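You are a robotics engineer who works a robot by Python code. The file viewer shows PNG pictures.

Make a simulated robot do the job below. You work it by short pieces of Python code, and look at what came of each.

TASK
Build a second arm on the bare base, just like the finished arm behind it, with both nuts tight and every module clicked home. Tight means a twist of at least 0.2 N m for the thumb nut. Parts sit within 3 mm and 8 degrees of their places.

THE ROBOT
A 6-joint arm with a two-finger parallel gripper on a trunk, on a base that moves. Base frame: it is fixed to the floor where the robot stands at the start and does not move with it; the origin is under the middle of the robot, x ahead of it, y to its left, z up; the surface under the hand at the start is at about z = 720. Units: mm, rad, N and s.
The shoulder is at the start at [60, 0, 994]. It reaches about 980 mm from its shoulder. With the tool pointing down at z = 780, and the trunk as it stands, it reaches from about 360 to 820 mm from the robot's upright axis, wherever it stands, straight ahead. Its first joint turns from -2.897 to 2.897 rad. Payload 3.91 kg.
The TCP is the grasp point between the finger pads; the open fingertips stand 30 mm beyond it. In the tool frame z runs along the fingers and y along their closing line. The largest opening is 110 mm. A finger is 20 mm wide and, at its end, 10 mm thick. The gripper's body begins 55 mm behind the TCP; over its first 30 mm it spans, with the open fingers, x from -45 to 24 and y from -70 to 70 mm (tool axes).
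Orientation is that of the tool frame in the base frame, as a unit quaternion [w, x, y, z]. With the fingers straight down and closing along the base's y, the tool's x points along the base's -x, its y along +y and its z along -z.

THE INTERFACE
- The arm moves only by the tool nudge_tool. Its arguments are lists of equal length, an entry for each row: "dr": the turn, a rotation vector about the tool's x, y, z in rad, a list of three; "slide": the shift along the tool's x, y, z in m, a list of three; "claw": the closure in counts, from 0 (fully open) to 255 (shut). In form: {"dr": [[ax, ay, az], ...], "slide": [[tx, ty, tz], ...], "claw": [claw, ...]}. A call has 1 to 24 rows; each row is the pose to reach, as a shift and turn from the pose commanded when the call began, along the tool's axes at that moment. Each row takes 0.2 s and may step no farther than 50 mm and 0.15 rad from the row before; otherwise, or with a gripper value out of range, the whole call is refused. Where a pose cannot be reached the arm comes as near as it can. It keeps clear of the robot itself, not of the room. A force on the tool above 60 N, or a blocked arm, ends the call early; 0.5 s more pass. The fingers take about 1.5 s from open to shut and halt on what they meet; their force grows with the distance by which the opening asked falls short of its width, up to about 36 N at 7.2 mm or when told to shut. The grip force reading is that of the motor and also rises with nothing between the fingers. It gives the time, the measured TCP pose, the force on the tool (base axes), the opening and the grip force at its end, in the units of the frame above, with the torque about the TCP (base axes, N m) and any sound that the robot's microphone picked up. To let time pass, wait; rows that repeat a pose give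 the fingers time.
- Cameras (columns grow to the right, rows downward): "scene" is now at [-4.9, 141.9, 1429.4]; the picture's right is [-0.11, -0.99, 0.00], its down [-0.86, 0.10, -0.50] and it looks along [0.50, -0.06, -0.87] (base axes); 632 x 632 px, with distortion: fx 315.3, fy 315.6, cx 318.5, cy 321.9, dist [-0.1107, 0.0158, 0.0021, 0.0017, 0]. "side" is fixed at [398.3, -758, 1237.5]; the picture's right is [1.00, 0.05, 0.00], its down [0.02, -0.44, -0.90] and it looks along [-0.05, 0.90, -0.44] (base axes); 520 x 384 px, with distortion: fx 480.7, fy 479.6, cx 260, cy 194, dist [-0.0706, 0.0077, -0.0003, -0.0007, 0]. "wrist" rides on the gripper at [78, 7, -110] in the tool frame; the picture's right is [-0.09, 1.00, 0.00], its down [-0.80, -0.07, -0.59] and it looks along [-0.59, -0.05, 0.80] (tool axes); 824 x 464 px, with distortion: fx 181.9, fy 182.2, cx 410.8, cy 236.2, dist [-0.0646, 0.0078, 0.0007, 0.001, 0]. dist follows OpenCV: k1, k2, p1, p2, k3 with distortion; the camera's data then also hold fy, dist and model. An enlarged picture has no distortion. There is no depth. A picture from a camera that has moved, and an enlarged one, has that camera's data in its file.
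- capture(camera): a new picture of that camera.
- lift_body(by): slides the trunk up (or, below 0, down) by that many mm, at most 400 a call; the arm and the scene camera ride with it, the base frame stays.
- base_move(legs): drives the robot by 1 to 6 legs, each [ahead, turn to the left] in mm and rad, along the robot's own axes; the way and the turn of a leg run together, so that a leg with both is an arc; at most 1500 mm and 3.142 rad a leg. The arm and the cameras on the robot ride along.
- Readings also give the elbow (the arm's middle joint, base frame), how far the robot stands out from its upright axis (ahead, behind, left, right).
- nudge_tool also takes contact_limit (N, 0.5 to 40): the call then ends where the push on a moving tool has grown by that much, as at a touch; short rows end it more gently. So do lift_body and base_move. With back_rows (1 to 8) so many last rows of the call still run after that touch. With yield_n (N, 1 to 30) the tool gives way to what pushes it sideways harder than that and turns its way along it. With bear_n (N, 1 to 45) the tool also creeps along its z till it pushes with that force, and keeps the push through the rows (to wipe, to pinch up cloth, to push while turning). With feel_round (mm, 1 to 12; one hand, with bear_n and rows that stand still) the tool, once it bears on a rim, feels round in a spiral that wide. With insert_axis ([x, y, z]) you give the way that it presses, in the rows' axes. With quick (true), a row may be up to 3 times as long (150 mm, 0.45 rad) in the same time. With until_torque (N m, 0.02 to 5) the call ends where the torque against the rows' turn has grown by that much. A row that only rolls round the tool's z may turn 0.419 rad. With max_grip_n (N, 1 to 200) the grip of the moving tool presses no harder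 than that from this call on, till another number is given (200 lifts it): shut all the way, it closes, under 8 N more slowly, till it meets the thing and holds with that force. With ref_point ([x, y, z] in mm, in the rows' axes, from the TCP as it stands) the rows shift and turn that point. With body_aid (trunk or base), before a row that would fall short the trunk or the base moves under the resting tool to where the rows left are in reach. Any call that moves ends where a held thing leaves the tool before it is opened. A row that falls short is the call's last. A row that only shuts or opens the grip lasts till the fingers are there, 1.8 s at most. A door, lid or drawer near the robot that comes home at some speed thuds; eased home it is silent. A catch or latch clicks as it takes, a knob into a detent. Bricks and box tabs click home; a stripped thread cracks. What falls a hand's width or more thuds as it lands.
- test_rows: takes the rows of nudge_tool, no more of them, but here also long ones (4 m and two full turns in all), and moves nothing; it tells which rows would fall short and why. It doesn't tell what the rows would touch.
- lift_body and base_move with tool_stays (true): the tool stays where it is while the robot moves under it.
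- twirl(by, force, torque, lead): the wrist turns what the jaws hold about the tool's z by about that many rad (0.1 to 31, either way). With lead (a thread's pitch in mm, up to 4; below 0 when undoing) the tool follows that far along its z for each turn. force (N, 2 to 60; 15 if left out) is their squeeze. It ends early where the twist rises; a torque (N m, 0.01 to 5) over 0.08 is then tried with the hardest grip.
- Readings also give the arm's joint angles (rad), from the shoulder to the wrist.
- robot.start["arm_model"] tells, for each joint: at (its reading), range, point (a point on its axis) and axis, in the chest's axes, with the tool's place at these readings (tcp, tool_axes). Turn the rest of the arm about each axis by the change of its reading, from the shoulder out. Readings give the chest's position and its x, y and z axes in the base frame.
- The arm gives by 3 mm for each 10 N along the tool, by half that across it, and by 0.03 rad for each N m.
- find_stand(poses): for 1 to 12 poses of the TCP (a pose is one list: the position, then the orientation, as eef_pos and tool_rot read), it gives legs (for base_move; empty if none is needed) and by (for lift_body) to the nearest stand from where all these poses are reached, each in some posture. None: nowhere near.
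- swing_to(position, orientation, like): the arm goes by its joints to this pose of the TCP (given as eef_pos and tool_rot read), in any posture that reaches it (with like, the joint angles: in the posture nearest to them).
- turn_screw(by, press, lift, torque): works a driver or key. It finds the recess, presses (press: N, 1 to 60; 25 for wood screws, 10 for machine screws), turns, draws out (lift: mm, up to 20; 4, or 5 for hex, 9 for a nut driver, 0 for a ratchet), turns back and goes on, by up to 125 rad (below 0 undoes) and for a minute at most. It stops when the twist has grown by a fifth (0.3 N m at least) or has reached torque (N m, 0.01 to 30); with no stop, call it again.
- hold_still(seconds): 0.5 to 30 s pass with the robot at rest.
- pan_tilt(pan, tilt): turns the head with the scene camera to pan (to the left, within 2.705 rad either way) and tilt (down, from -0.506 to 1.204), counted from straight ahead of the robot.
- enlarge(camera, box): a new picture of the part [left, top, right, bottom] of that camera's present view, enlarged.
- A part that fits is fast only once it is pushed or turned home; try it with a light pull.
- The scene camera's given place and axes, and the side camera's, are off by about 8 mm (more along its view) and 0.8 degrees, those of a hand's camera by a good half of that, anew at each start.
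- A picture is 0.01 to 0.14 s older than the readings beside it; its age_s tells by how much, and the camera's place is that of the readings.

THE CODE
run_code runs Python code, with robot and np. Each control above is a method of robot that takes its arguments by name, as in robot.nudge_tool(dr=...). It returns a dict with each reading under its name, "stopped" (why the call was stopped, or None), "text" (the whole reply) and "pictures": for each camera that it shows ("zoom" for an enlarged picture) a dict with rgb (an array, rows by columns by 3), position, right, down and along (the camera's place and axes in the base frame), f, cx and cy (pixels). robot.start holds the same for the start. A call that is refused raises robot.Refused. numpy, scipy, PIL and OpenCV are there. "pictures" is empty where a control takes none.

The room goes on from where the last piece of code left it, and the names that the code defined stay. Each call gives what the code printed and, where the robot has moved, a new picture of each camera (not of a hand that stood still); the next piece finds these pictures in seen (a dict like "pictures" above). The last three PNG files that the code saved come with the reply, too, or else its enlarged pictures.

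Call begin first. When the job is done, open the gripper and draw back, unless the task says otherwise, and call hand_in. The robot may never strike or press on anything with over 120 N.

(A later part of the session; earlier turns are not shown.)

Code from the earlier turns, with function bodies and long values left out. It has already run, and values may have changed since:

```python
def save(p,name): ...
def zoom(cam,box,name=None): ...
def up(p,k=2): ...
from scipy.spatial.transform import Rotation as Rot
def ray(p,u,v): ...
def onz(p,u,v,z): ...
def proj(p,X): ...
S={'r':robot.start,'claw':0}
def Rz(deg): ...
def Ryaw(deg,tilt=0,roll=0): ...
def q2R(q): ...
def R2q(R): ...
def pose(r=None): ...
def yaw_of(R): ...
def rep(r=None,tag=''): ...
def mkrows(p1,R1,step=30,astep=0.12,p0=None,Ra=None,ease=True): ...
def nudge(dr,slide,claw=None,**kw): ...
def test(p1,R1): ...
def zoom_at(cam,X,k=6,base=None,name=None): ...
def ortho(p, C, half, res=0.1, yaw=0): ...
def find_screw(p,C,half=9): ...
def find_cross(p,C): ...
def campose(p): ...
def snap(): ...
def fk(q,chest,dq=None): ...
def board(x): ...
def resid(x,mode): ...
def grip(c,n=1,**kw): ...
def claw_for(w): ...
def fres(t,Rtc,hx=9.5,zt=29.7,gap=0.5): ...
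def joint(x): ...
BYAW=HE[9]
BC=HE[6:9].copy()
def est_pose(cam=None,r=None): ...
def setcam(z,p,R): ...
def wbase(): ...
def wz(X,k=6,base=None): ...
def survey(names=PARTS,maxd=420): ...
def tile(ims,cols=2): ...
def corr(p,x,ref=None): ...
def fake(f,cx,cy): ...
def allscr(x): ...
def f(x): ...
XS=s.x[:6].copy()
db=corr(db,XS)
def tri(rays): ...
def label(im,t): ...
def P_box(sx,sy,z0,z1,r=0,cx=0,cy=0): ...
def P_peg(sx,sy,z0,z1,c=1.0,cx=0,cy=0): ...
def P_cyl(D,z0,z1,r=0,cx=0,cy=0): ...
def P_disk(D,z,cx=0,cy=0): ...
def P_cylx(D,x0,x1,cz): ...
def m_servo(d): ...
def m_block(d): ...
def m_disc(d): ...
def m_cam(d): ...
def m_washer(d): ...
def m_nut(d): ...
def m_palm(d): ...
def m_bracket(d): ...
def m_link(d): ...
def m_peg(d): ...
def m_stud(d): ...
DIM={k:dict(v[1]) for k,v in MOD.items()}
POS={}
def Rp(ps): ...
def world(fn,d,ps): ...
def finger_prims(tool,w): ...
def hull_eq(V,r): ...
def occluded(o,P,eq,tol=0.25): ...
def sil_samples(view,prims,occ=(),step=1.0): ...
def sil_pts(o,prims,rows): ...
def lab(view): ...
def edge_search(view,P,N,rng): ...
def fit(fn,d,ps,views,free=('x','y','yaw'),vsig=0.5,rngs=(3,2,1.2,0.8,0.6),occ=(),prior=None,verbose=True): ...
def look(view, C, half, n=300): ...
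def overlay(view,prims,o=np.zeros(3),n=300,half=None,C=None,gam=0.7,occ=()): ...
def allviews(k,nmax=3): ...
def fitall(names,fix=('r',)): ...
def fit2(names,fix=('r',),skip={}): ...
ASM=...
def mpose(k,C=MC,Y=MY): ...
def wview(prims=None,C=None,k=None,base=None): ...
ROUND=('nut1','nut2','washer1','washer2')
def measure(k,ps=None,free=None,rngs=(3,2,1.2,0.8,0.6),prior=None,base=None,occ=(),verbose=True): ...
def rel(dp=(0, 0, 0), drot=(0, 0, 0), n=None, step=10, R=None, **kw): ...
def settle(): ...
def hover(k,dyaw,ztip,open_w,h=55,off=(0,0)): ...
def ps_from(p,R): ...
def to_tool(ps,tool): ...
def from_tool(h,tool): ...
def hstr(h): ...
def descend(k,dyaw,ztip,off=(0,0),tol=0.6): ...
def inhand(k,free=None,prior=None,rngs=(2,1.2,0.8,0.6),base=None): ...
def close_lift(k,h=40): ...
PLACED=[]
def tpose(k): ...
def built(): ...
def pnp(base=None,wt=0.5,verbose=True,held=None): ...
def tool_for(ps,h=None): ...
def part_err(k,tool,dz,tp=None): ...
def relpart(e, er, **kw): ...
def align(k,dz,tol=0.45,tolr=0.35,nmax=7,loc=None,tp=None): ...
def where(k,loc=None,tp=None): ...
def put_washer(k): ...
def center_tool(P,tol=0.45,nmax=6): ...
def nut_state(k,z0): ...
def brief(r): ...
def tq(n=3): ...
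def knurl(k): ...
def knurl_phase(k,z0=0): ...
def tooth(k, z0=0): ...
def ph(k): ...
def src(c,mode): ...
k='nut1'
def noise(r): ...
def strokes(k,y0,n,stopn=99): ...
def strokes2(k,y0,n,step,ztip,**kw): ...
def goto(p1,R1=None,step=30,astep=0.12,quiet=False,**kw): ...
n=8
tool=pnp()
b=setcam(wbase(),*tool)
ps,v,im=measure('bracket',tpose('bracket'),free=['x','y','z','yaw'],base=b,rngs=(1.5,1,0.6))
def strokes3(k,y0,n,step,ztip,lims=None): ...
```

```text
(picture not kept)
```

```python
import io,contextlib
def quietly(f,*a,**kw):
    s=io.StringIO()
    with contextlib.redirect_stdout(s): o=f(*a,**kw)
    for l in s.getvalue().split('\n'):
        if 'sound' in l or 'crack' in l or 'heard' in l or 'stopped' in l: print(l)
    return o
print([round(quietly(strokes3,'nut1',90,5,0.04,0.5),1) for i in range(3)])
p,R=est_pose(); goto(p,BYAW,astep=0.14,quiet=True); nut_state('nut1',-0.7)
rel((0,0,50),step=10); PLACED.append('nut1'); PLACED.remove('nut2')
goto(tpose('nut2')[:3]+[0,0,80],BYAW,quiet=True); settle(); goto(tpose('nut2')[:3]+[0,0,80],BYAW,quiet=True)
goto(tpose('nut2')[:3]+[0,0,36],BYAW,step=10,contact_limit=6)
print([round(quietly(strokes3,'nut2',90,5,0.04,0.8),1) for i in range(3)])
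strokes3('nut2',60,3,0.04,0.8,lims=[0.24,0.26,0.28])
p,R=est_pose(); goto(p,BYAW,astep=0.14,quiet=True); nut_state('nut2',0)
rel((0,0,70),step=10); PLACED.append('nut2')
save(up(zoom_at('side',tpose('bracket')[:3]+[0,0,10],4,db),2),'b.png')
```

```text
[np.float64(9.8), np.float64(7.8), np.float64(24.7)]
  nut off [-0.02 -0.05 -0.9 ]
 p [452.5  71.1 779.2] yaw 22.73 zax [0.02 0.47] F [ 0.9 -0.3 -0.2] T [0.01 0.02 0.  ] w 35.5 g 0.0 stop None []
[np.float64(15.9), np.float64(13.9), np.float64(12.5)]
  center [-0.08  0.54  1.18] [ 0.05 -0.05  0.  ]
  center [ 0.47  0.23 -0.3 ] [ 0.07 -0.07  0.  ]
  center [ 0.45  0.26 -0.28] [ 0.07 -0.08  0.  ]
  center [-0.17 -0.67  0.31] [ 0.05 -0.07  0.  ]
  center [ 0.56 -0.24  0.71] [0.14 0.47 0.  ]
  center [-0.2   0.2  -0.25] [ 0.11 -0.05  0.  ]
0 {'until_torque': 0.24} hand 14.0 nut 0.8 Tz 0.0 [-1.7, 1.1, 0.6] 23.4 ['stopped in row 7: the torque grew by the amount asked; the commanded pose is now the measured one']
1 {'until_torque': 0.26} hand 1.7 nut 0.1 Tz -0.03 [-1.4, 1.9, 1.4] 23.6 ['stopped in row 3: the torque grew by the amount asked; the commanded pose is now the measured one']
2 {'until_torque': 0.28} hand 1.7 nut 0.0 Tz -0.14 [-0.3, 0.4, 0.0] 23.7 ['stopped in row 3: the torque grew by the amount asked; the commanded pose is now the measured one']
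total 0.9610295960230193
  nut off [-0.05 -0.13  0.03]
at 823 s; pictures: scene, wrist, side, b.png
```

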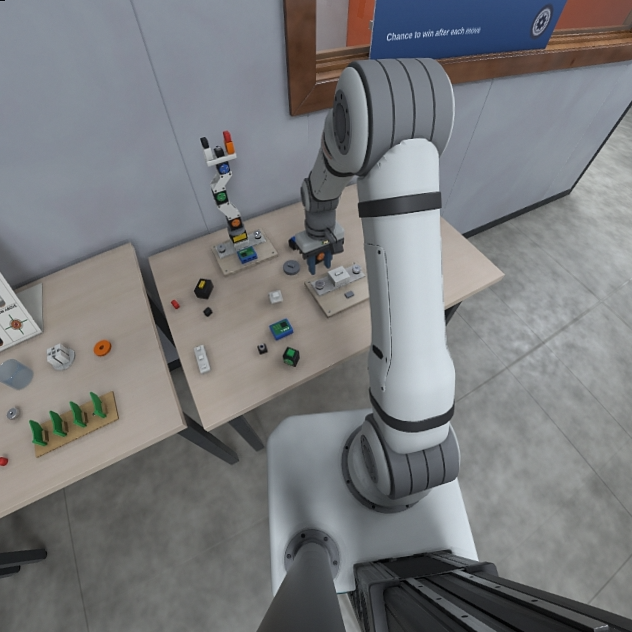

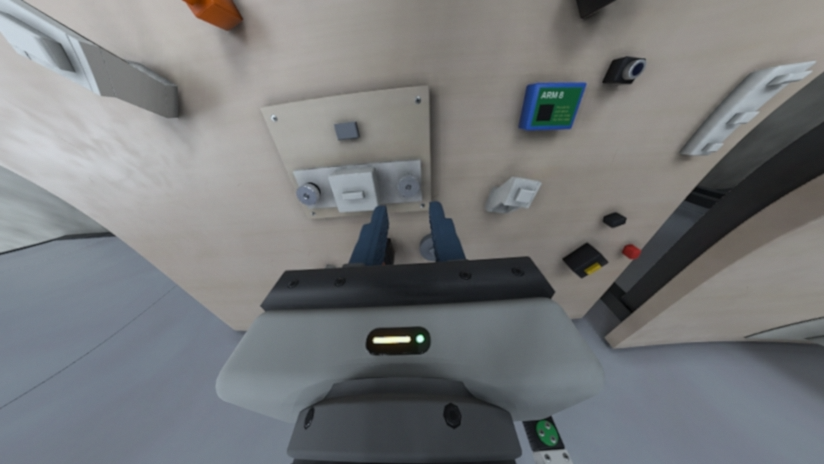

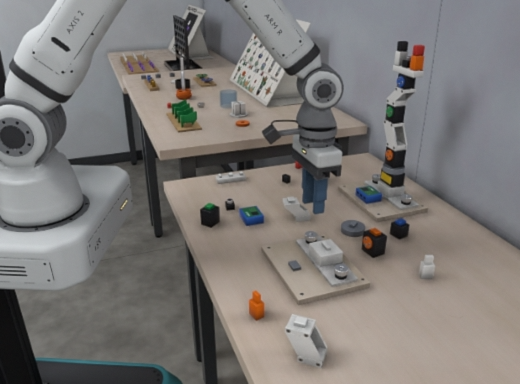

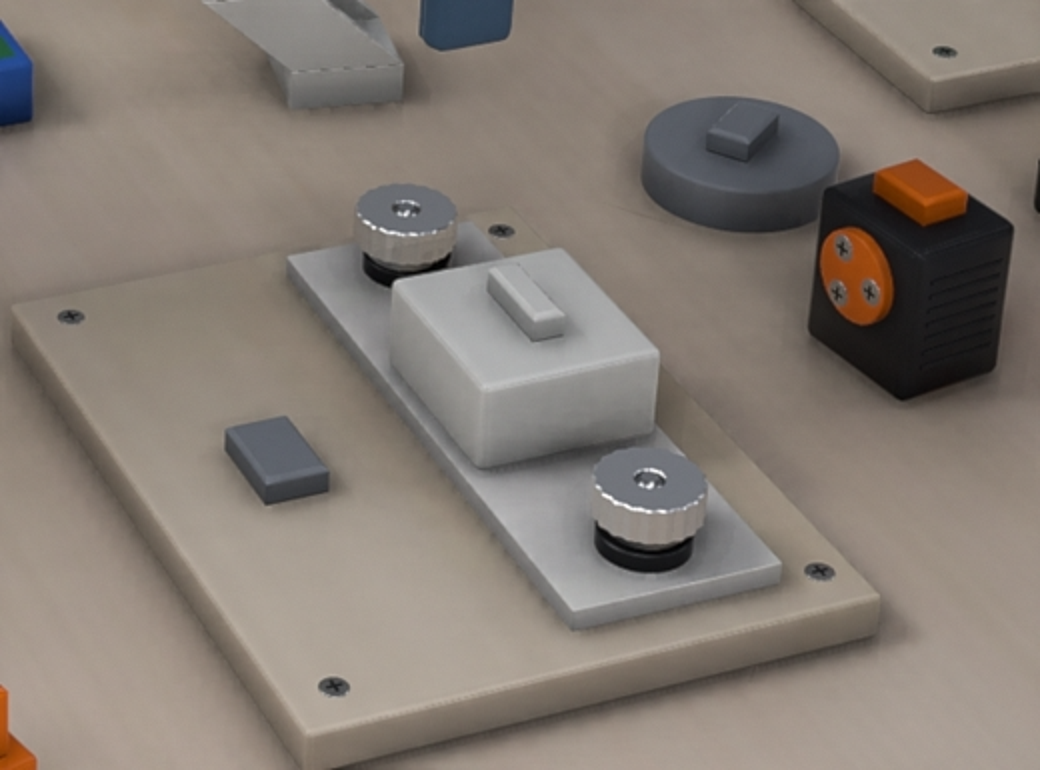

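```python
ASM['bracket']=(23.9,-0.4,0)
k='ctrl'
goto([380,150,850],23,quiet=True)
a=hover(k,180,4,72)
im=descend(k,180,4,tol=0.7); assert im is not None
save(tile([a,im]+close_lift(k,90),4),'a.png')
assert 48<S['r']['width']<53
tp=tpose(k); tp[2]+=60; P,R=tool_for(tp)
goto([400,60,850],-67,quiet=True); goto(P+[0,0,20],R,quiet=True); goto(P,R); settle(); print(S['r']['joint angles']); inhand(k); pnp(held=k)
align(k,10)
save(up(zoom_at('side',tpose(k)[:3]+[0,0,15],5,db),2),'b.png')
```

```text
p [325.7 187.6 810.2] yaw 22.26 zax [-0.16 -0.38] F [ 0.  -0.3  0.3] T [0.02 0.01 0.02] w 72.8 g 0.1 stop None []
 pose [ 325.47  187.25  720.   -157.53    0.      0.  ] {} med [0.09] sd {'x': 0.07, 'y': 0.06, 'yaw': 0.21}
 pose [ 325.8   186.72  719.97 -157.51    0.      0.  ] {} med [0.14] sd {'x': 0.07, 'y': 0.06, 'z': 0.05, 'yaw': 0.23}
  err [ 0.42 -0.58 -3.62] 0.22
 pose [ 325.47  186.9   719.98 -157.59    0.      0.  ] {} med [0.15] sd {'x': 0.07, 'y': 0.08, 'z': 0.05, 'yaw': 0.25}
  err [-0.83 -0.6   0.85] 0.13
 pose [ 326.15  186.98  719.97 -157.52    0.      0.  ] {} med [0.11] sd {'x': 0.08, 'y': 0.06, 'z': 0.05, 'yaw': 0.22}
  err [ 0.74  0.5  -0.86] -0.37
closed p [326.3 186.9 754.6] yaw 22.84 zax [-0.18  0.31] F [-0.1 -0.6  0.8] T [0.01 0.   0.03] w 51.3 g 36.3 stop None []
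  inhand xyz [-0.9  -0.18 35.16] yaw 179.62 tilt 0.23 -0.37
lifted p [325.5 187.3 845.5] yaw 22.84 zax [-0.18  0.31] F [ 0.6 -0.2 -0.5] T [ 0.   -0.01 -0.03] w 51.3 g 35.7 stop None []
  inhand xyz [-0.91 -0.16 35.25] yaw 179.61 tilt 0.22 -0.63
 p [420.4  -9.7 827. ] yaw -156.24 zax [-0.55 -0.7 ] F [-0.6  0.1  0.3] T [ 0.03 -0.02  0.  ] w 51.3 g 36.0 stop None []
[0.016, 0.524, 0.0, 2.04, -0.016, 0.586, 2.724]
  inhand xyz [-0.92 -0.14 35.36] yaw 179.62 tilt 0.24 -0.87
  pnp [0, 1, 2, 3] [ 0.61  0.49  0.63  0.22  0.01 -0.09] [-0.06 -0.01  0.07  0.17  0.08 -0.23 -0.1   0.04]
  align [ -0.65   0.03 -49.89] [-0.2   0.25 -0.13]
  align [-0.28 -0.58 -0.74] [-0.26  0.15 -0.13]
  align [-0.38 -0.39 -0.67] [-0.23  0.23 -0.14]
  align [-0.09  0.51  0.06] [ 0.16 -0.02  0.31]
  align [-0.2   0.43  0.06] [ 0.2  -0.03  0.34]
  align [-0.26  0.43 -0.54] [ 0.24 -0.05 -0.13]
  align [-0.33  0.47 -0.6 ] [ 0.21 -0.02 -0.15]
at 847 s; pictures: scene, wrist, side, a.png, b.png
```

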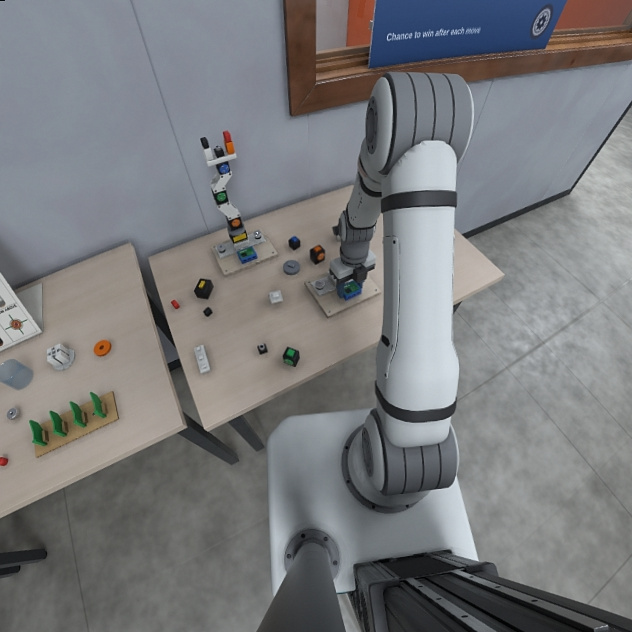

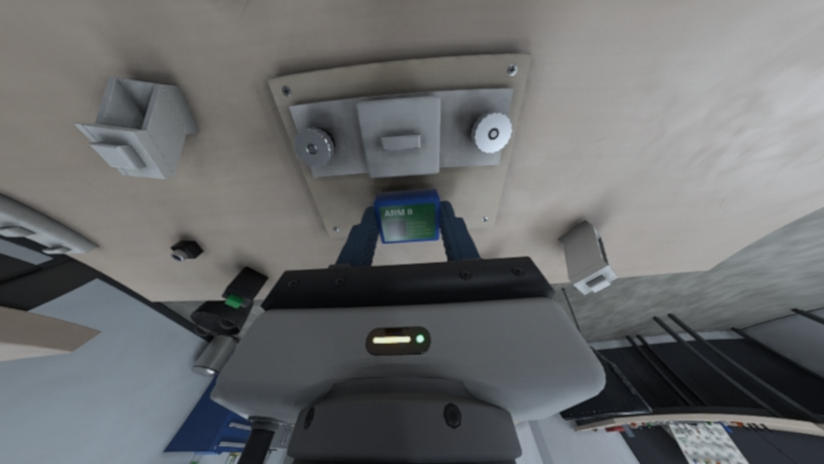

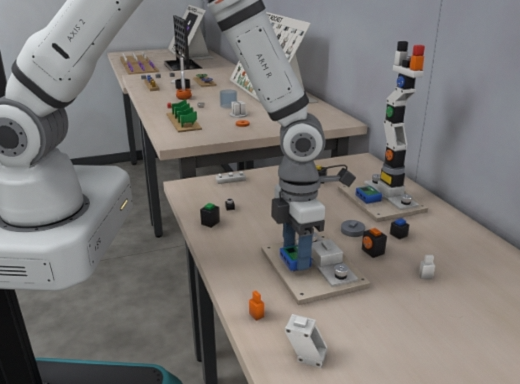

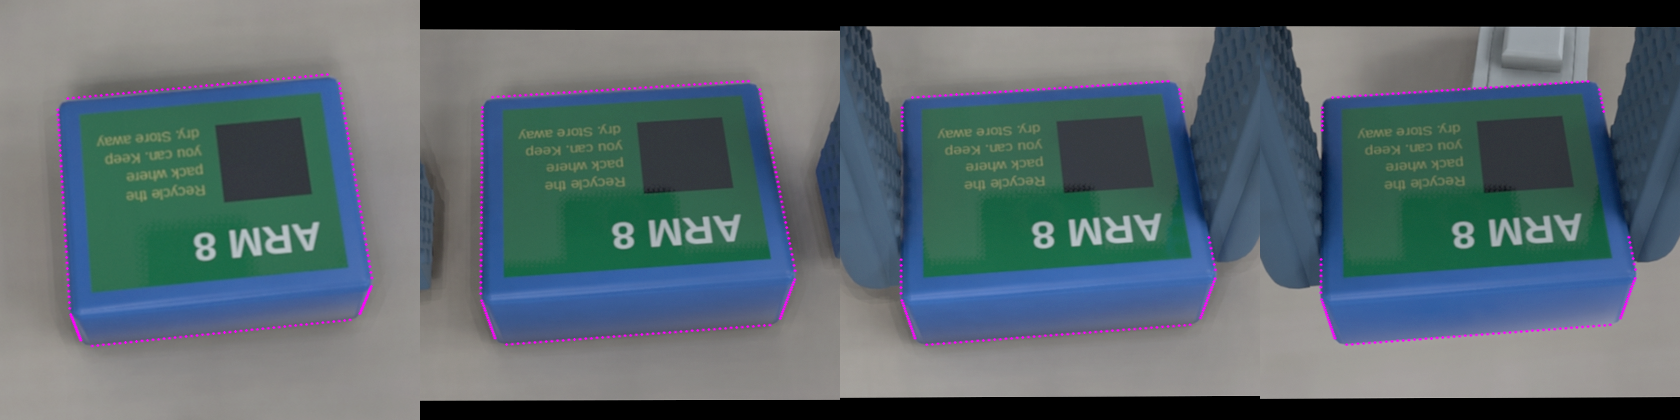

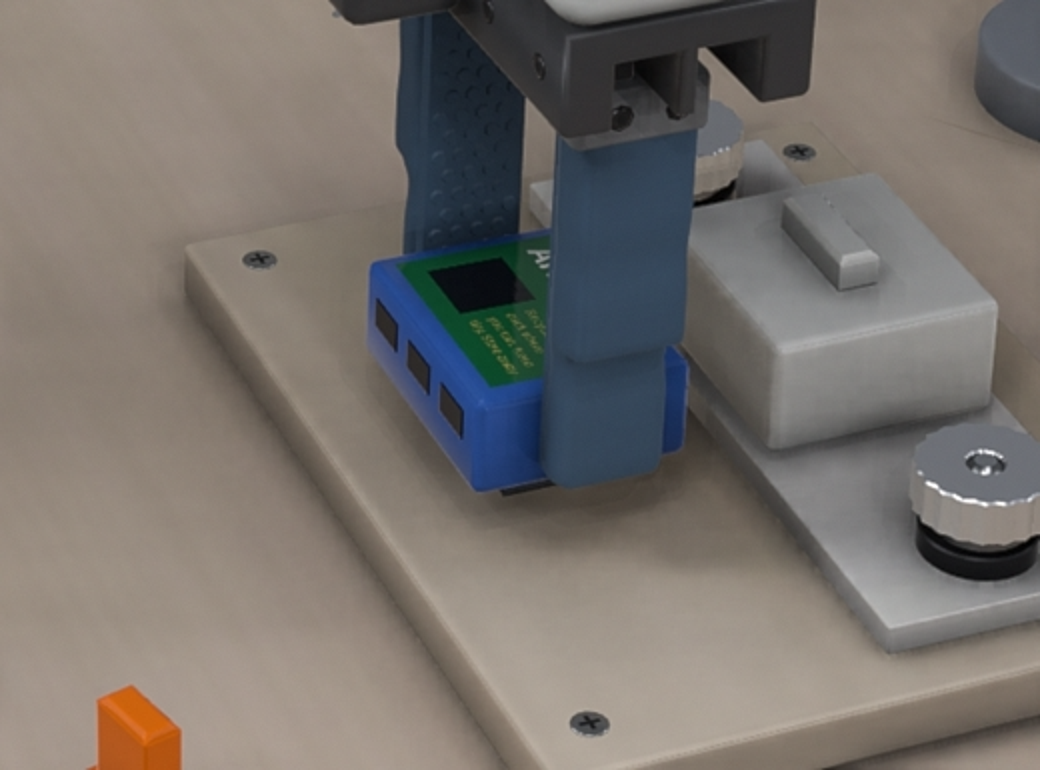

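```python
r=rel((0,0,-11),step=0.6,contact_limit=5); rep(); print(noise(r)); e=where(k)
save(up(zoom_at('side',tpose(k)[:3]+[0,0,15],6,db),2),'b.png')
```

```text
p [420.1  -8.6 766.6] yaw -156.35 zax [-0.38 -0.43] F [-1.1 -2.4 -0.4] T [ 0.07 -0.2  -0.05] w 51.3 g 36.1 stop None [('heard', 'snap')]
['heard: snap']
  part off target [-0.08  0.02 -0.93] [ 0.16 -0.46  0.07]
at 851 s; pictures: scene, wrist, side, b.png
```

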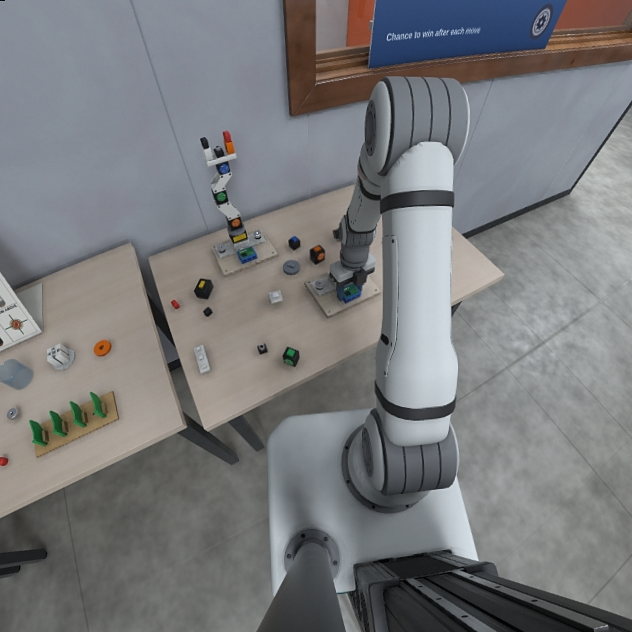

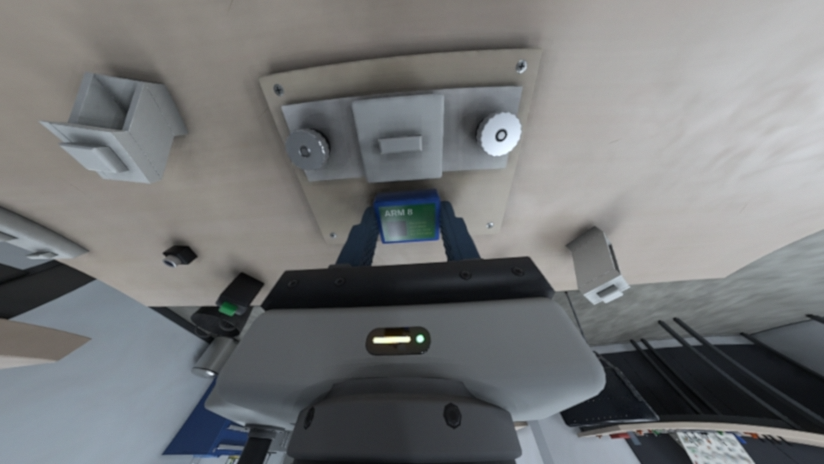

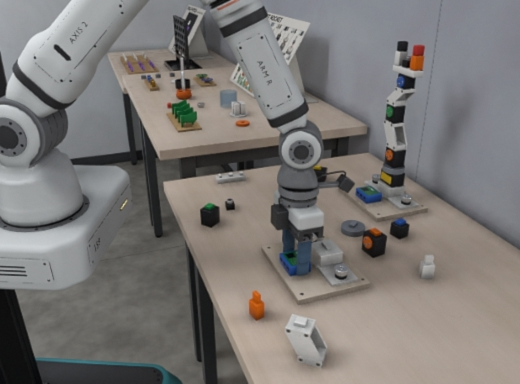

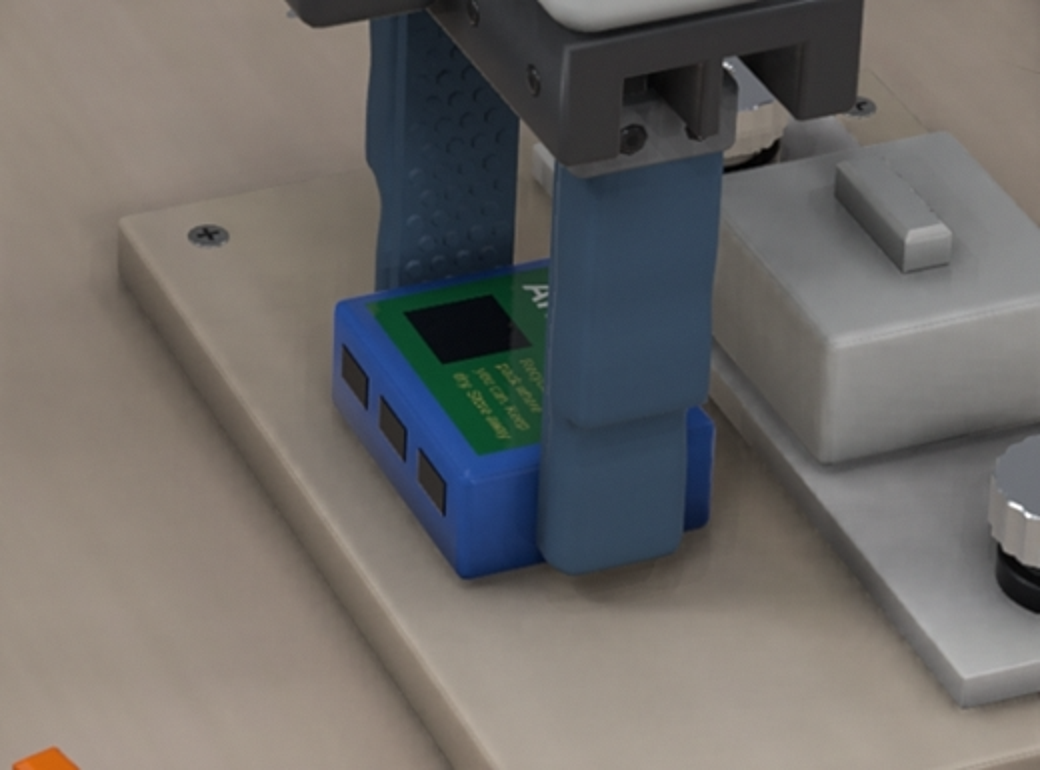

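```python
def meanF():
    r=robot.hold_still(seconds=0.5); S['r']=r; return np.array(r.get('mean force',r['force']))
def press(n=10,rows=5):
    r=nudge([[0,0,0]]*rows,[[0,0,0]]*rows,bear_n=n); print('  press',r['eef_pos'],r['force'],noise(r)); return r
def pull(lim=3.5,d=4):
    z0=est_pose()[0][2]; r=rel((0,0,d),step=0.3,contact_limit=lim); z1=est_pose()[0][2]
    print('  pull rose %.1f'%(z1-z0),r['force'],noise(r)); return r
def unload():
    for i in range(5):
        F=meanF()
        if np.abs(F).max()<1.5: break
        rel(F*[0.12,0.12,0.25])
    print('  unloaded',F)
press(10); where(k); unload(); r=pull(); where(k); unload()
grip(claw_for(66)); print(noise(S['r'])); rel((0,0,70),step=10)
def check(k,loc=None,fr=('x','y','z','yaw')):
    tool=(loc or pnp)(); b=setcam(wbase(),*tool)
    ps,v,im=measure(k,tpose(k),free=list(fr),base=b,rngs=(1.5,1,0.6),occ=built(),verbose=False); print('  placed',k,Rz(BYAW).T@(ps[:3]-tpose(k)[:3]),round(ps[3]-BYAW,2)); return im
a=check(k); PLACED.append(k)
save(a,'a.png'); save(up(zoom_at('side',tpose(k)[:3]+[0,0,15],6,db),2),'b.png')
```

```text
press [420.1, -8.6, 766.6] [-2.9, -2.2, 9.3] []
  part off target [-0.1   0.02 -0.91] [ 0.14 -0.42  0.05]
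  unloaded [-1.12 -0.37  0.33]
  pull rose 0.0 [-1.2, 0.5, 0.2] ["stopped in row 3: the force on the tool changed by as much as was asked; the commanded pose now lies on the row's line, as far along as the tool got"]
  part off target [-0.11  0.02 -0.92] [ 0.09 -0.33  0.02]
  unloaded [-1.48 -0.07  0.1 ]
[]
  pnp [0, 1, 2] [ 0.83 -0.4   0.26  0.19  0.01 -0.08] [-0.13 -0.07 -0.01  0.22  0.17 -0.18]
  placed ctrl [-0.06 -0.06 -0.7 ] 0.29
at 860 s; pictures: scene, wrist, side, a.png, b.png
```

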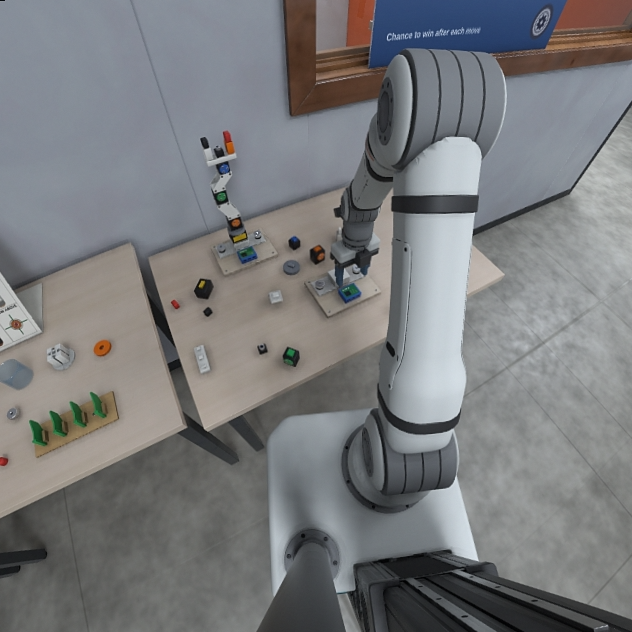

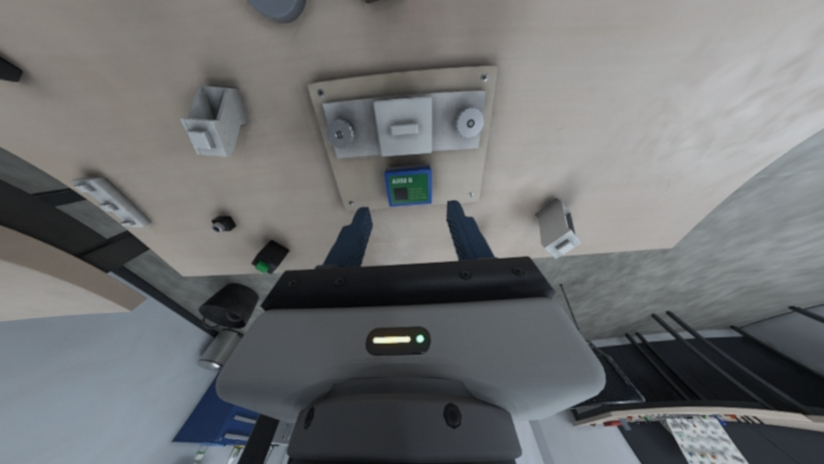

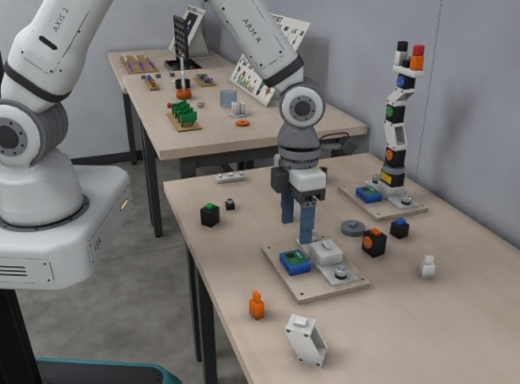

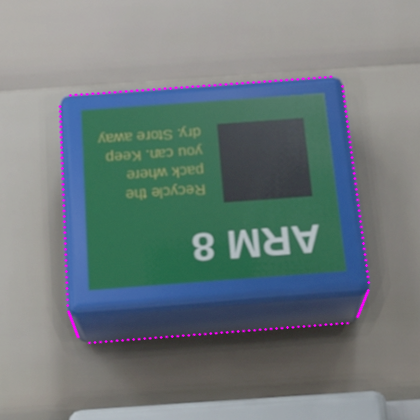

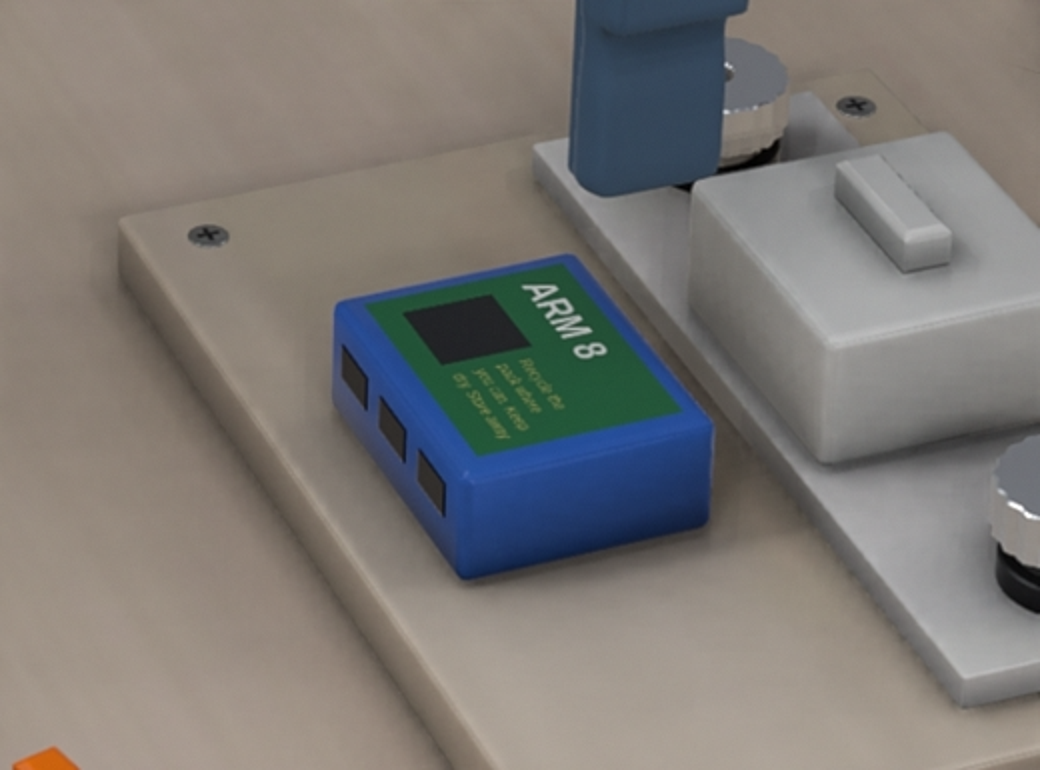

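```python
def inhand(k,free=None,prior=None,rngs=(2,1.2,0.8,0.6),base=None):
    base=base or wbase(); ps=from_tool(S['hand'],base['tool'])
    free=free or (['x','y']+([] if k in ROUND else ['yaw']))
    ps,v,im=measure(k,ps,free=free,prior=prior or {'z':0.3,'rx':0.5,'ry':0.5},rngs=rngs,base=base,verbose=False)
    S['hand']=to_tool(ps,v['tool']); print(' ',hstr(S['hand'])); return im
def close_lift(k,h=40):
    grip(255); rep(tag='closed'); b=wbase(); ps=from_tool(S['hand'],b['tool']); ps[2]=720; ps[4:]=0; S['hand']=to_tool(ps,b['tool'])
    a=inhand(k,base=b)
    r=rel((0,0,h),step=10); settle(); rep(tag='lifted'); b=inhand(k); return [a,b]
def pick(k,dyaw,ztip,w,lift=90,off=(0,0)):
    a=hover(k,dyaw,ztip,w+20,off=off)
    im=descend(k,dyaw,ztip,off=off,tol=0.7); assert im is not None
    ims=[a,im]+close_lift(k,lift); save(tile(ims,4),'a.png')
    assert w-4<S['r']['width']<w+2
goto([520,-60,870],-60,quiet=True); goto([640,-20,860],1,quiet=True)
k='wfinger'; pick(k,0,4,17)
goto([430,-200,1020],0)
Rv=Rot.from_euler('x',-90,degrees=True).as_matrix()@Ryaw(0)
print(test([400,-330,1040],Rv))
```

```text
p [660.8 -16.4 808.5] yaw 0.92 zax [-0.    0.11] F [-0.4  0.3  0.6] T [-0.05  0.03  0.  ] w 37.0 g 0.0 stop None []
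 pose [660.45 -14.29 720.     1.15   0.     0.  ] {} med [0.05] sd {'x': 0.14, 'y': 0.05, 'yaw': 0.39}
 pose [660.44 -13.42 719.99   0.97   0.     0.  ] {} med [0.07] sd {'x': 0.18, 'y': 0.06, 'z': 0.05, 'yaw': 0.44}
  err [-0.1   0.67 -2.76] -0.49
 pose [660.19 -13.54 719.99   0.98   0.     0.  ] {} med [0.1] sd {'x': 0.18, 'y': 0.06, 'z': 0.05, 'yaw': 0.45}
  err [-0.42  0.56 -0.23] 0.02
closed p [660.8 -14.5 754.3] yaw 1.03 zax [-0.23 -0.  ] F [-0.1 -0.6 -0.7] T [-0.03 -0.03 -0.02] w 16.2 g 35.5 stop None []
  inhand xyz [-0.56 -0.21 33.94] yaw -0.29 tilt -0.11 -0.15
lifted p [660.6 -13.9 844.1] yaw 1.03 zax [-0.23 -0.  ] F [ 0.8 -0.7  0. ] T [ 0.   -0.01 -0.03] w 16.2 g 35.8 stop None []
  inhand xyz [-0.48 -0.21 33.94] yaw -0.29 tilt -0.11 -0.15
 p [ 429.6 -198.  1021. ] yaw 0.12 zax [ 0.23 -0.23] F [ 1.4  0.3 -0.3] T [0.01 0.02 0.  ] w 16.2 g 36.2 stop None []
every row is in reach
at 878 s; pictures: scene, wrist, side, a.png
```

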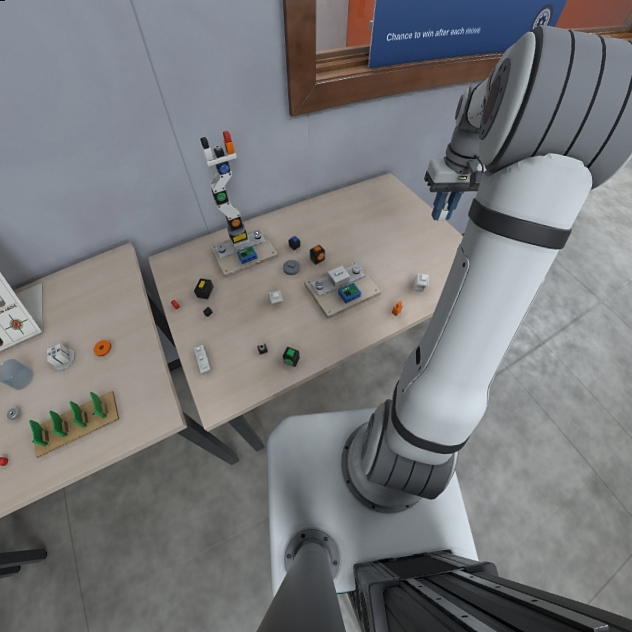

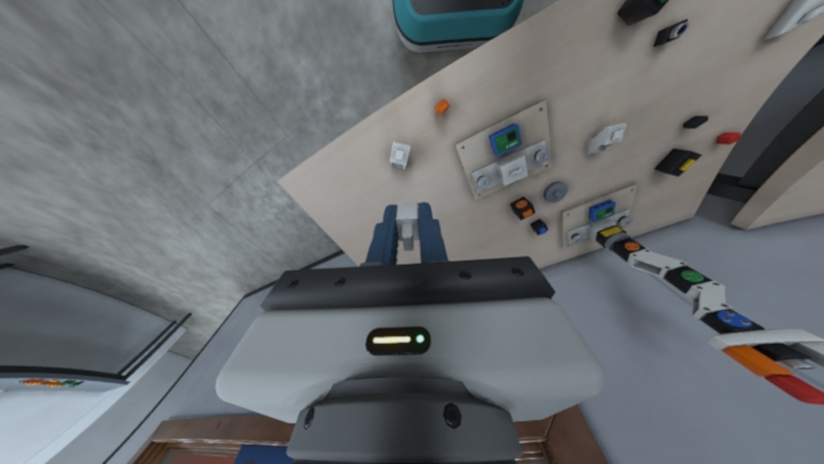

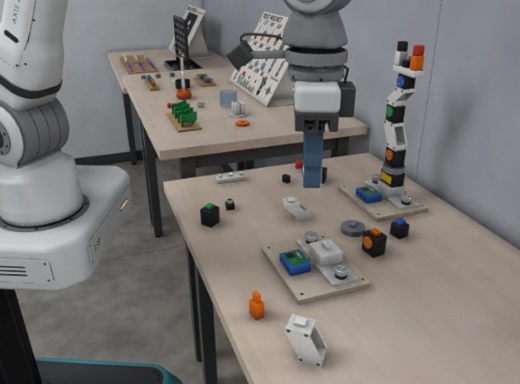

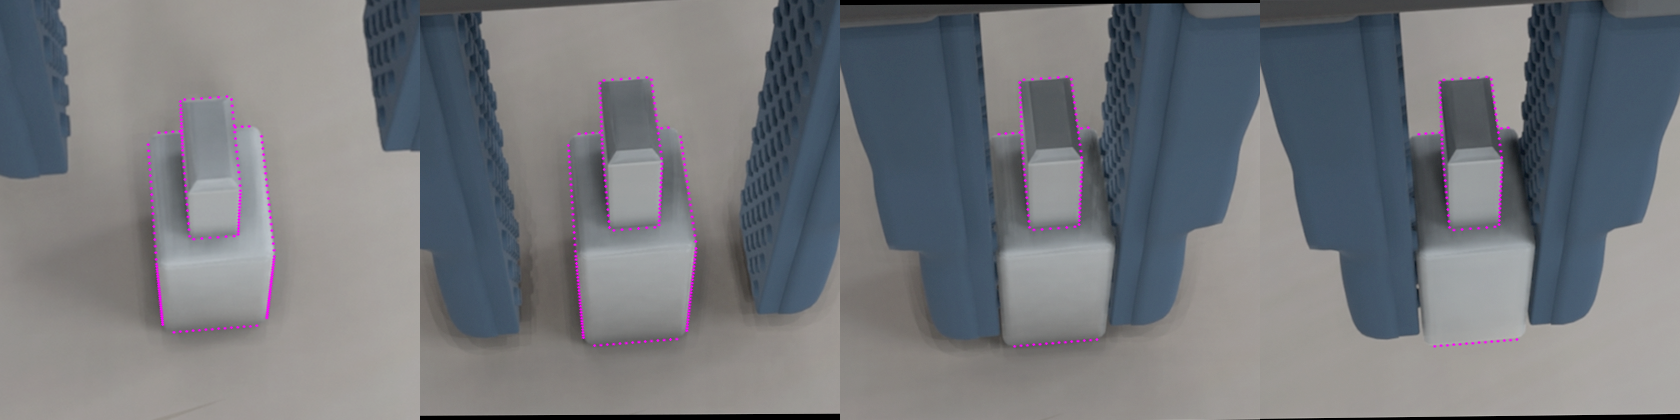

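```python
Pv=[480,-260,1020]; print(test(Pv,Rv))
goto(Pv,Rv,astep=0.08); print(S['r']['joint angles'])
p,R=est_pose(); C=p+R@S['hand'][0]
z=corr(zoom_at('side',C,6,db),XS); save(up(z,2),'b.png')
```

```text
every row is in reach
 p [ 480.3 -261.4 1020.7] yaw -0.16 zax [ -0.16 -57.3 ] F [0.1 0.  0. ] T [-0.01 -0.02  0.04] w 16.2 g 35.7 stop None []
[0.108, 0.649, 0.0, 1.834, -1.653, 1.506, 0.913]
at 883 s; pictures: scene, wrist, side, b.png
```

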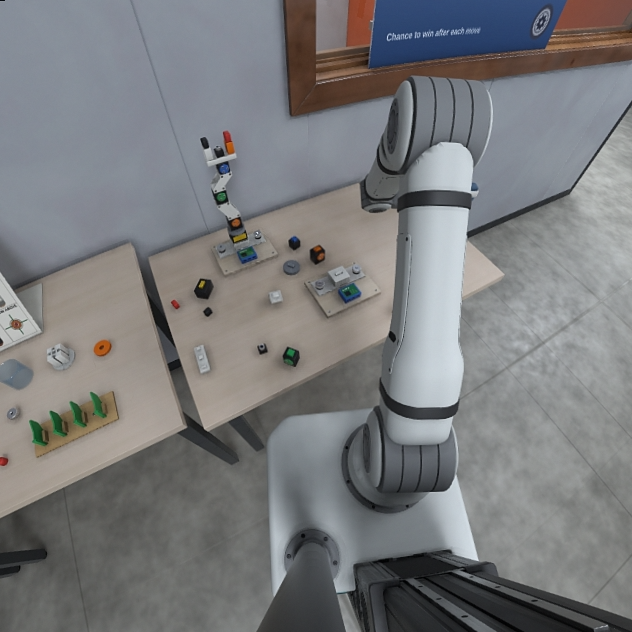

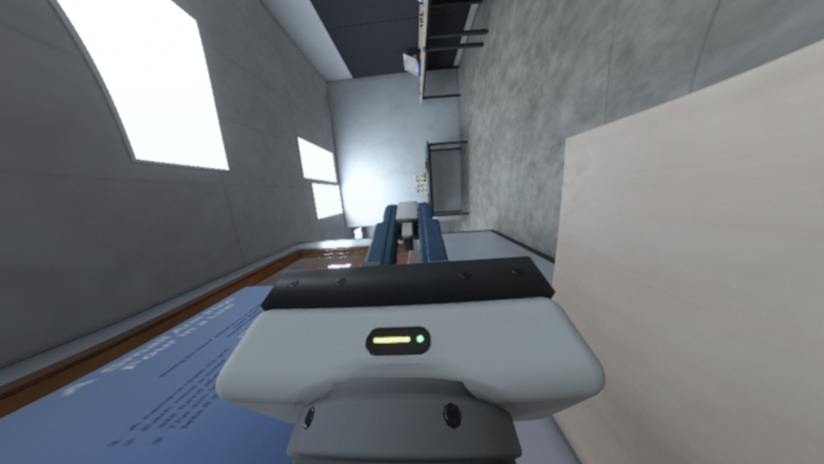

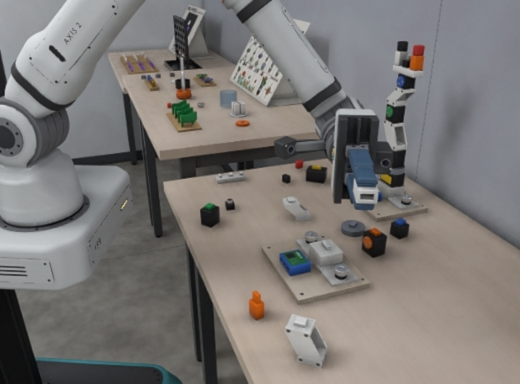

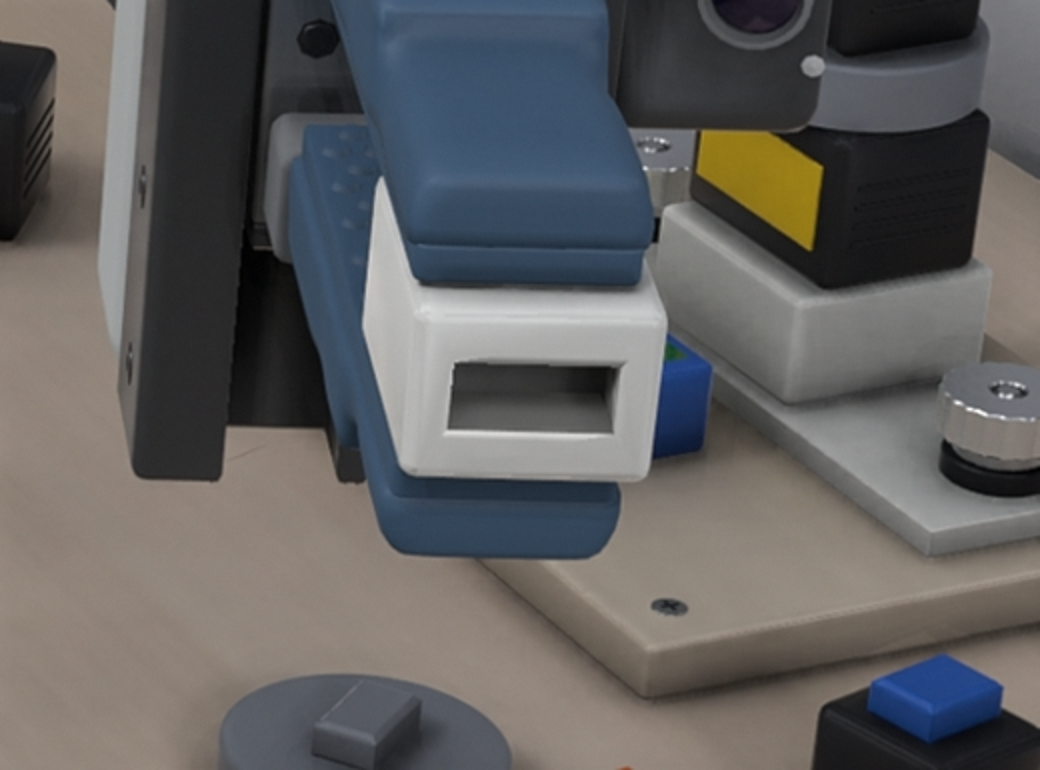

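```python
d=DIM['palm']; d.update(oy0=28.1,oy1=0,oy2=-28.1); POS['palm'][3]+=180
goto([430,-200,1020],0,astep=0.08,quiet=True); print(S['r']['joint angles'])
goto([360,120,880],23,quiet=True); inhand('wfinger')
tp=np.array([340,150,720+30,23,0,0.]); goto(*tool_for(tp),quiet=True); settle()
tp[2]=724; goto(*tool_for(tp),step=10,contact_limit=5)
r=rel((0,0,-7),step=0.5,contact_limit=3); rep()
assert r['stopped']
POS['wfinger']=from_tool(S['hand'],est_pose()); print(POS['wfinger']); POS['wfinger'][2]=720; POS['wfinger'][4:]=0
grip(claw_for(37)); rel((0,0,90),step=10)
POS['wfinger'],v,im=measure('wfinger'); save(im,'a.png')
```

```text
[0.4, 0.333, 0.0, 1.71, -0.003, 1.094, -0.401]
  inhand xyz [-0.37 -0.35 33.94] yaw -0.62 tilt -0.11 -0.15
 p [338.8 149.5 758.8] yaw 23.65 zax [-0.05  0.22] F [-0.7  0.1  0.3] T [-0.01 -0.03 -0.02] w 16.2 g 35.7 stop None []
 p [339.7 149.6 754.7] yaw 23.65 zax [0.04 0.36] F [ 0.6 -0.4  0.9] T [-0.02 -0.01  0.02] w 16.2 g 36.1 stop stopped in row 13: the force on the tool changed by as much as was asked; the commanded pose now lies on the row's line, as far along as the tool got []
[340.3  149.83 720.28  23.16   0.15  -0.27]
 pose [339.98 150.19 720.    23.73   0.     0.  ] {} med [0.07] sd {'x': 0.13, 'y': 0.07, 'yaw': 0.39}
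at 899 s; pictures: scene, wrist, side, a.png
```

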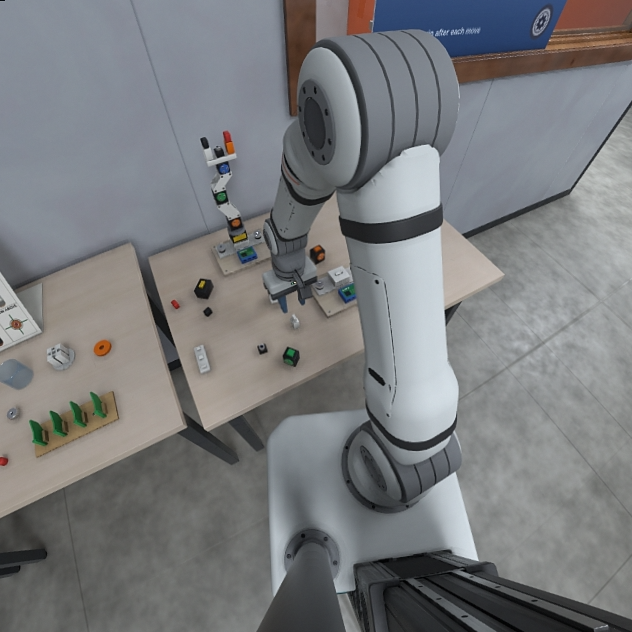

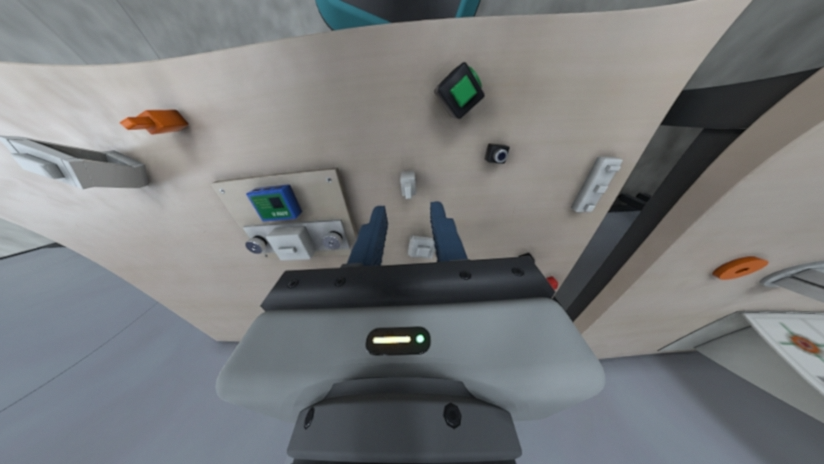

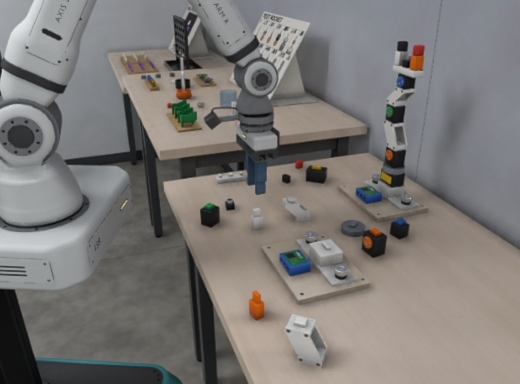

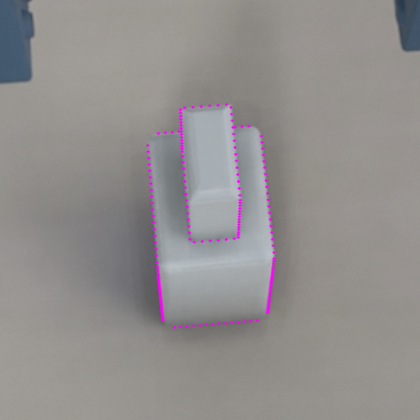

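```python
for j in ('yellow','disc','orange','long','green','short','blue','palm','wfinger','ofinger','cam','blacktip','redtip'):
    ASM[j]=(ASM[j][0]+0.4,ASM[j][1]-0.4,ASM[j][2])
def heard(r): return r.get('heard')
def carry(k,h=45,via=()):
    for P,y in via: goto(P,y,quiet=True)
    tp=tpose(k); tp[2]+=h; goto(*tool_for(tp),quiet=True); settle(); return inhand(k)
def insert(k,ph=6.6,loc=None):
    align(k,ph+3,loc=loc)
    r=rel((0,0,-(ph+3.8)),step=0.6 if ph<10 else 0.9,contact_limit=6); rep(); snap=heard(r); e=where(k,loc)
    if not snap and e[2]<ph-2.5:
        r=press(12,6); snap=heard(r); e=where(k,loc)
    return snap,e
def finish(k,w,loc=None,up_=60,pr=10):
    r=press(pr); unload(); r=pull(); held=bool(r['stopped']); where(k,loc); unload()
    if not held: print('NOT HELD'); return False
    r=grip(claw_for(w+12)); print(noise(r)); r=rel((0,0,up_),step=10); print(noise(r))
    a=check(k,loc); PLACED.append(k); save(a,'c.png'); return True
def sideview(k,kk=6): save(up(zoom_at('side',tpose(k)[:3]+[0,0,10],kk,db),1.6),'b.png')
k='yellow'
goto([420,330,870],-60,quiet=True)
pick(k,0,5,48.7)
carry(k,via=[([420,300,870],-60),([460,60,880],23)])
snap,e=insert(k)
if snap: finish(k,48.7)
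sideview(k)
```

```text
p [480.3 408.1 810.4] yaw -106.42 zax [-0.23 -0.46] F [-0.1  0.  -0.5] T [ 0.   -0.02  0.  ] w 68.3 g 0.1 stop None []
 pose [ 481.8   408.59  720.   -106.44    0.      0.  ] {} med [0.09] sd {'x': 0.05, 'y': 0.06, 'yaw': 0.26}
 pose [ 481.07  409.31  719.98 -106.18    0.      0.  ] {} med [0.13] sd {'x': 0.06, 'y': 0.07, 'z': 0.05, 'yaw': 0.3}
  err [-0.21  0.48 -3.3 ] 0.15
 pose [ 482.09  409.3   719.99 -106.23    0.      0.  ] {} med [0.12] sd {'x': 0.06, 'y': 0.08, 'z': 0.05, 'yaw': 0.3}
  err [-0.33  0.28  0.06] 0.1
closed p [482.8 408.4 756.3] yaw -106.42 zax [-0.21  0.28] F [0.7 0.1 0.6] T [-0.01  0.    0.  ] w 49.4 g 36.0 stop None []
  inhand xyz [ 0.12  0.03 34.92] yaw -0.26 tilt 0.27 -0.07
lifted p [480.6 408.5 844.9] yaw -106.42 zax [-0.21  0.28] F [-0.7 -0.4 -0.7] T [-0.04  0.01 -0.02] w 49.4 g 36.2 stop None []
  inhand xyz [-0.06  0.03 34.92] yaw -0.17 tilt 0.27 -0.07
  inhand xyz [-0.06  0.   34.92] yaw -0.18 tilt 0.27 -0.07
  align [  0.05  -0.49 -35.17] [-0.39 -0.03  0.02]
  align [-1.19 -0.63 -0.15] [-0.17  0.12  0.09]
  align [ 0.11 -0.   -0.44] [-0.2   0.09  0.08]
 p [476.7  14.2 796.9] yaw 23.32 zax [-0.09 -0.14] F [-1.8 -0.3  2.6] T [-0.03  0.01 -0.02] w 49.4 g 35.5 stop None [('heard', 'snap')]
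  part off target [-0.74 -0.28  1.34] [ 0.09 -0.02 -0.09]
  press [476.7, 14.2, 796.9] [-2.8, 0.3, 9.9] []
  unloaded [-0.51  0.08  0.24]
  pull rose -0.0 [-1.1, 0.6, -2.9] ["stopped in row 7: the force on the tool changed by as much as was asked; the commanded pose now lies on the row's line, as far along as the tool got"]
  part off target [-0.74 -0.3   1.37] [ 0.1  -0.01 -0.09]
  unloaded [-1.19  0.13  0.61]
[]
[]
  pnp [0, 2, 3] [-0.62 -0.49  0.06 -0.11  0.02 -0.01] [ 0.1  -0.13 -0.09 -0.04  0.    0.14]
  placed yellow [-0.4  -0.29  0.83] 0.26
at 937 s; pictures: scene, wrist, side, a.png, c.png, b.png
```

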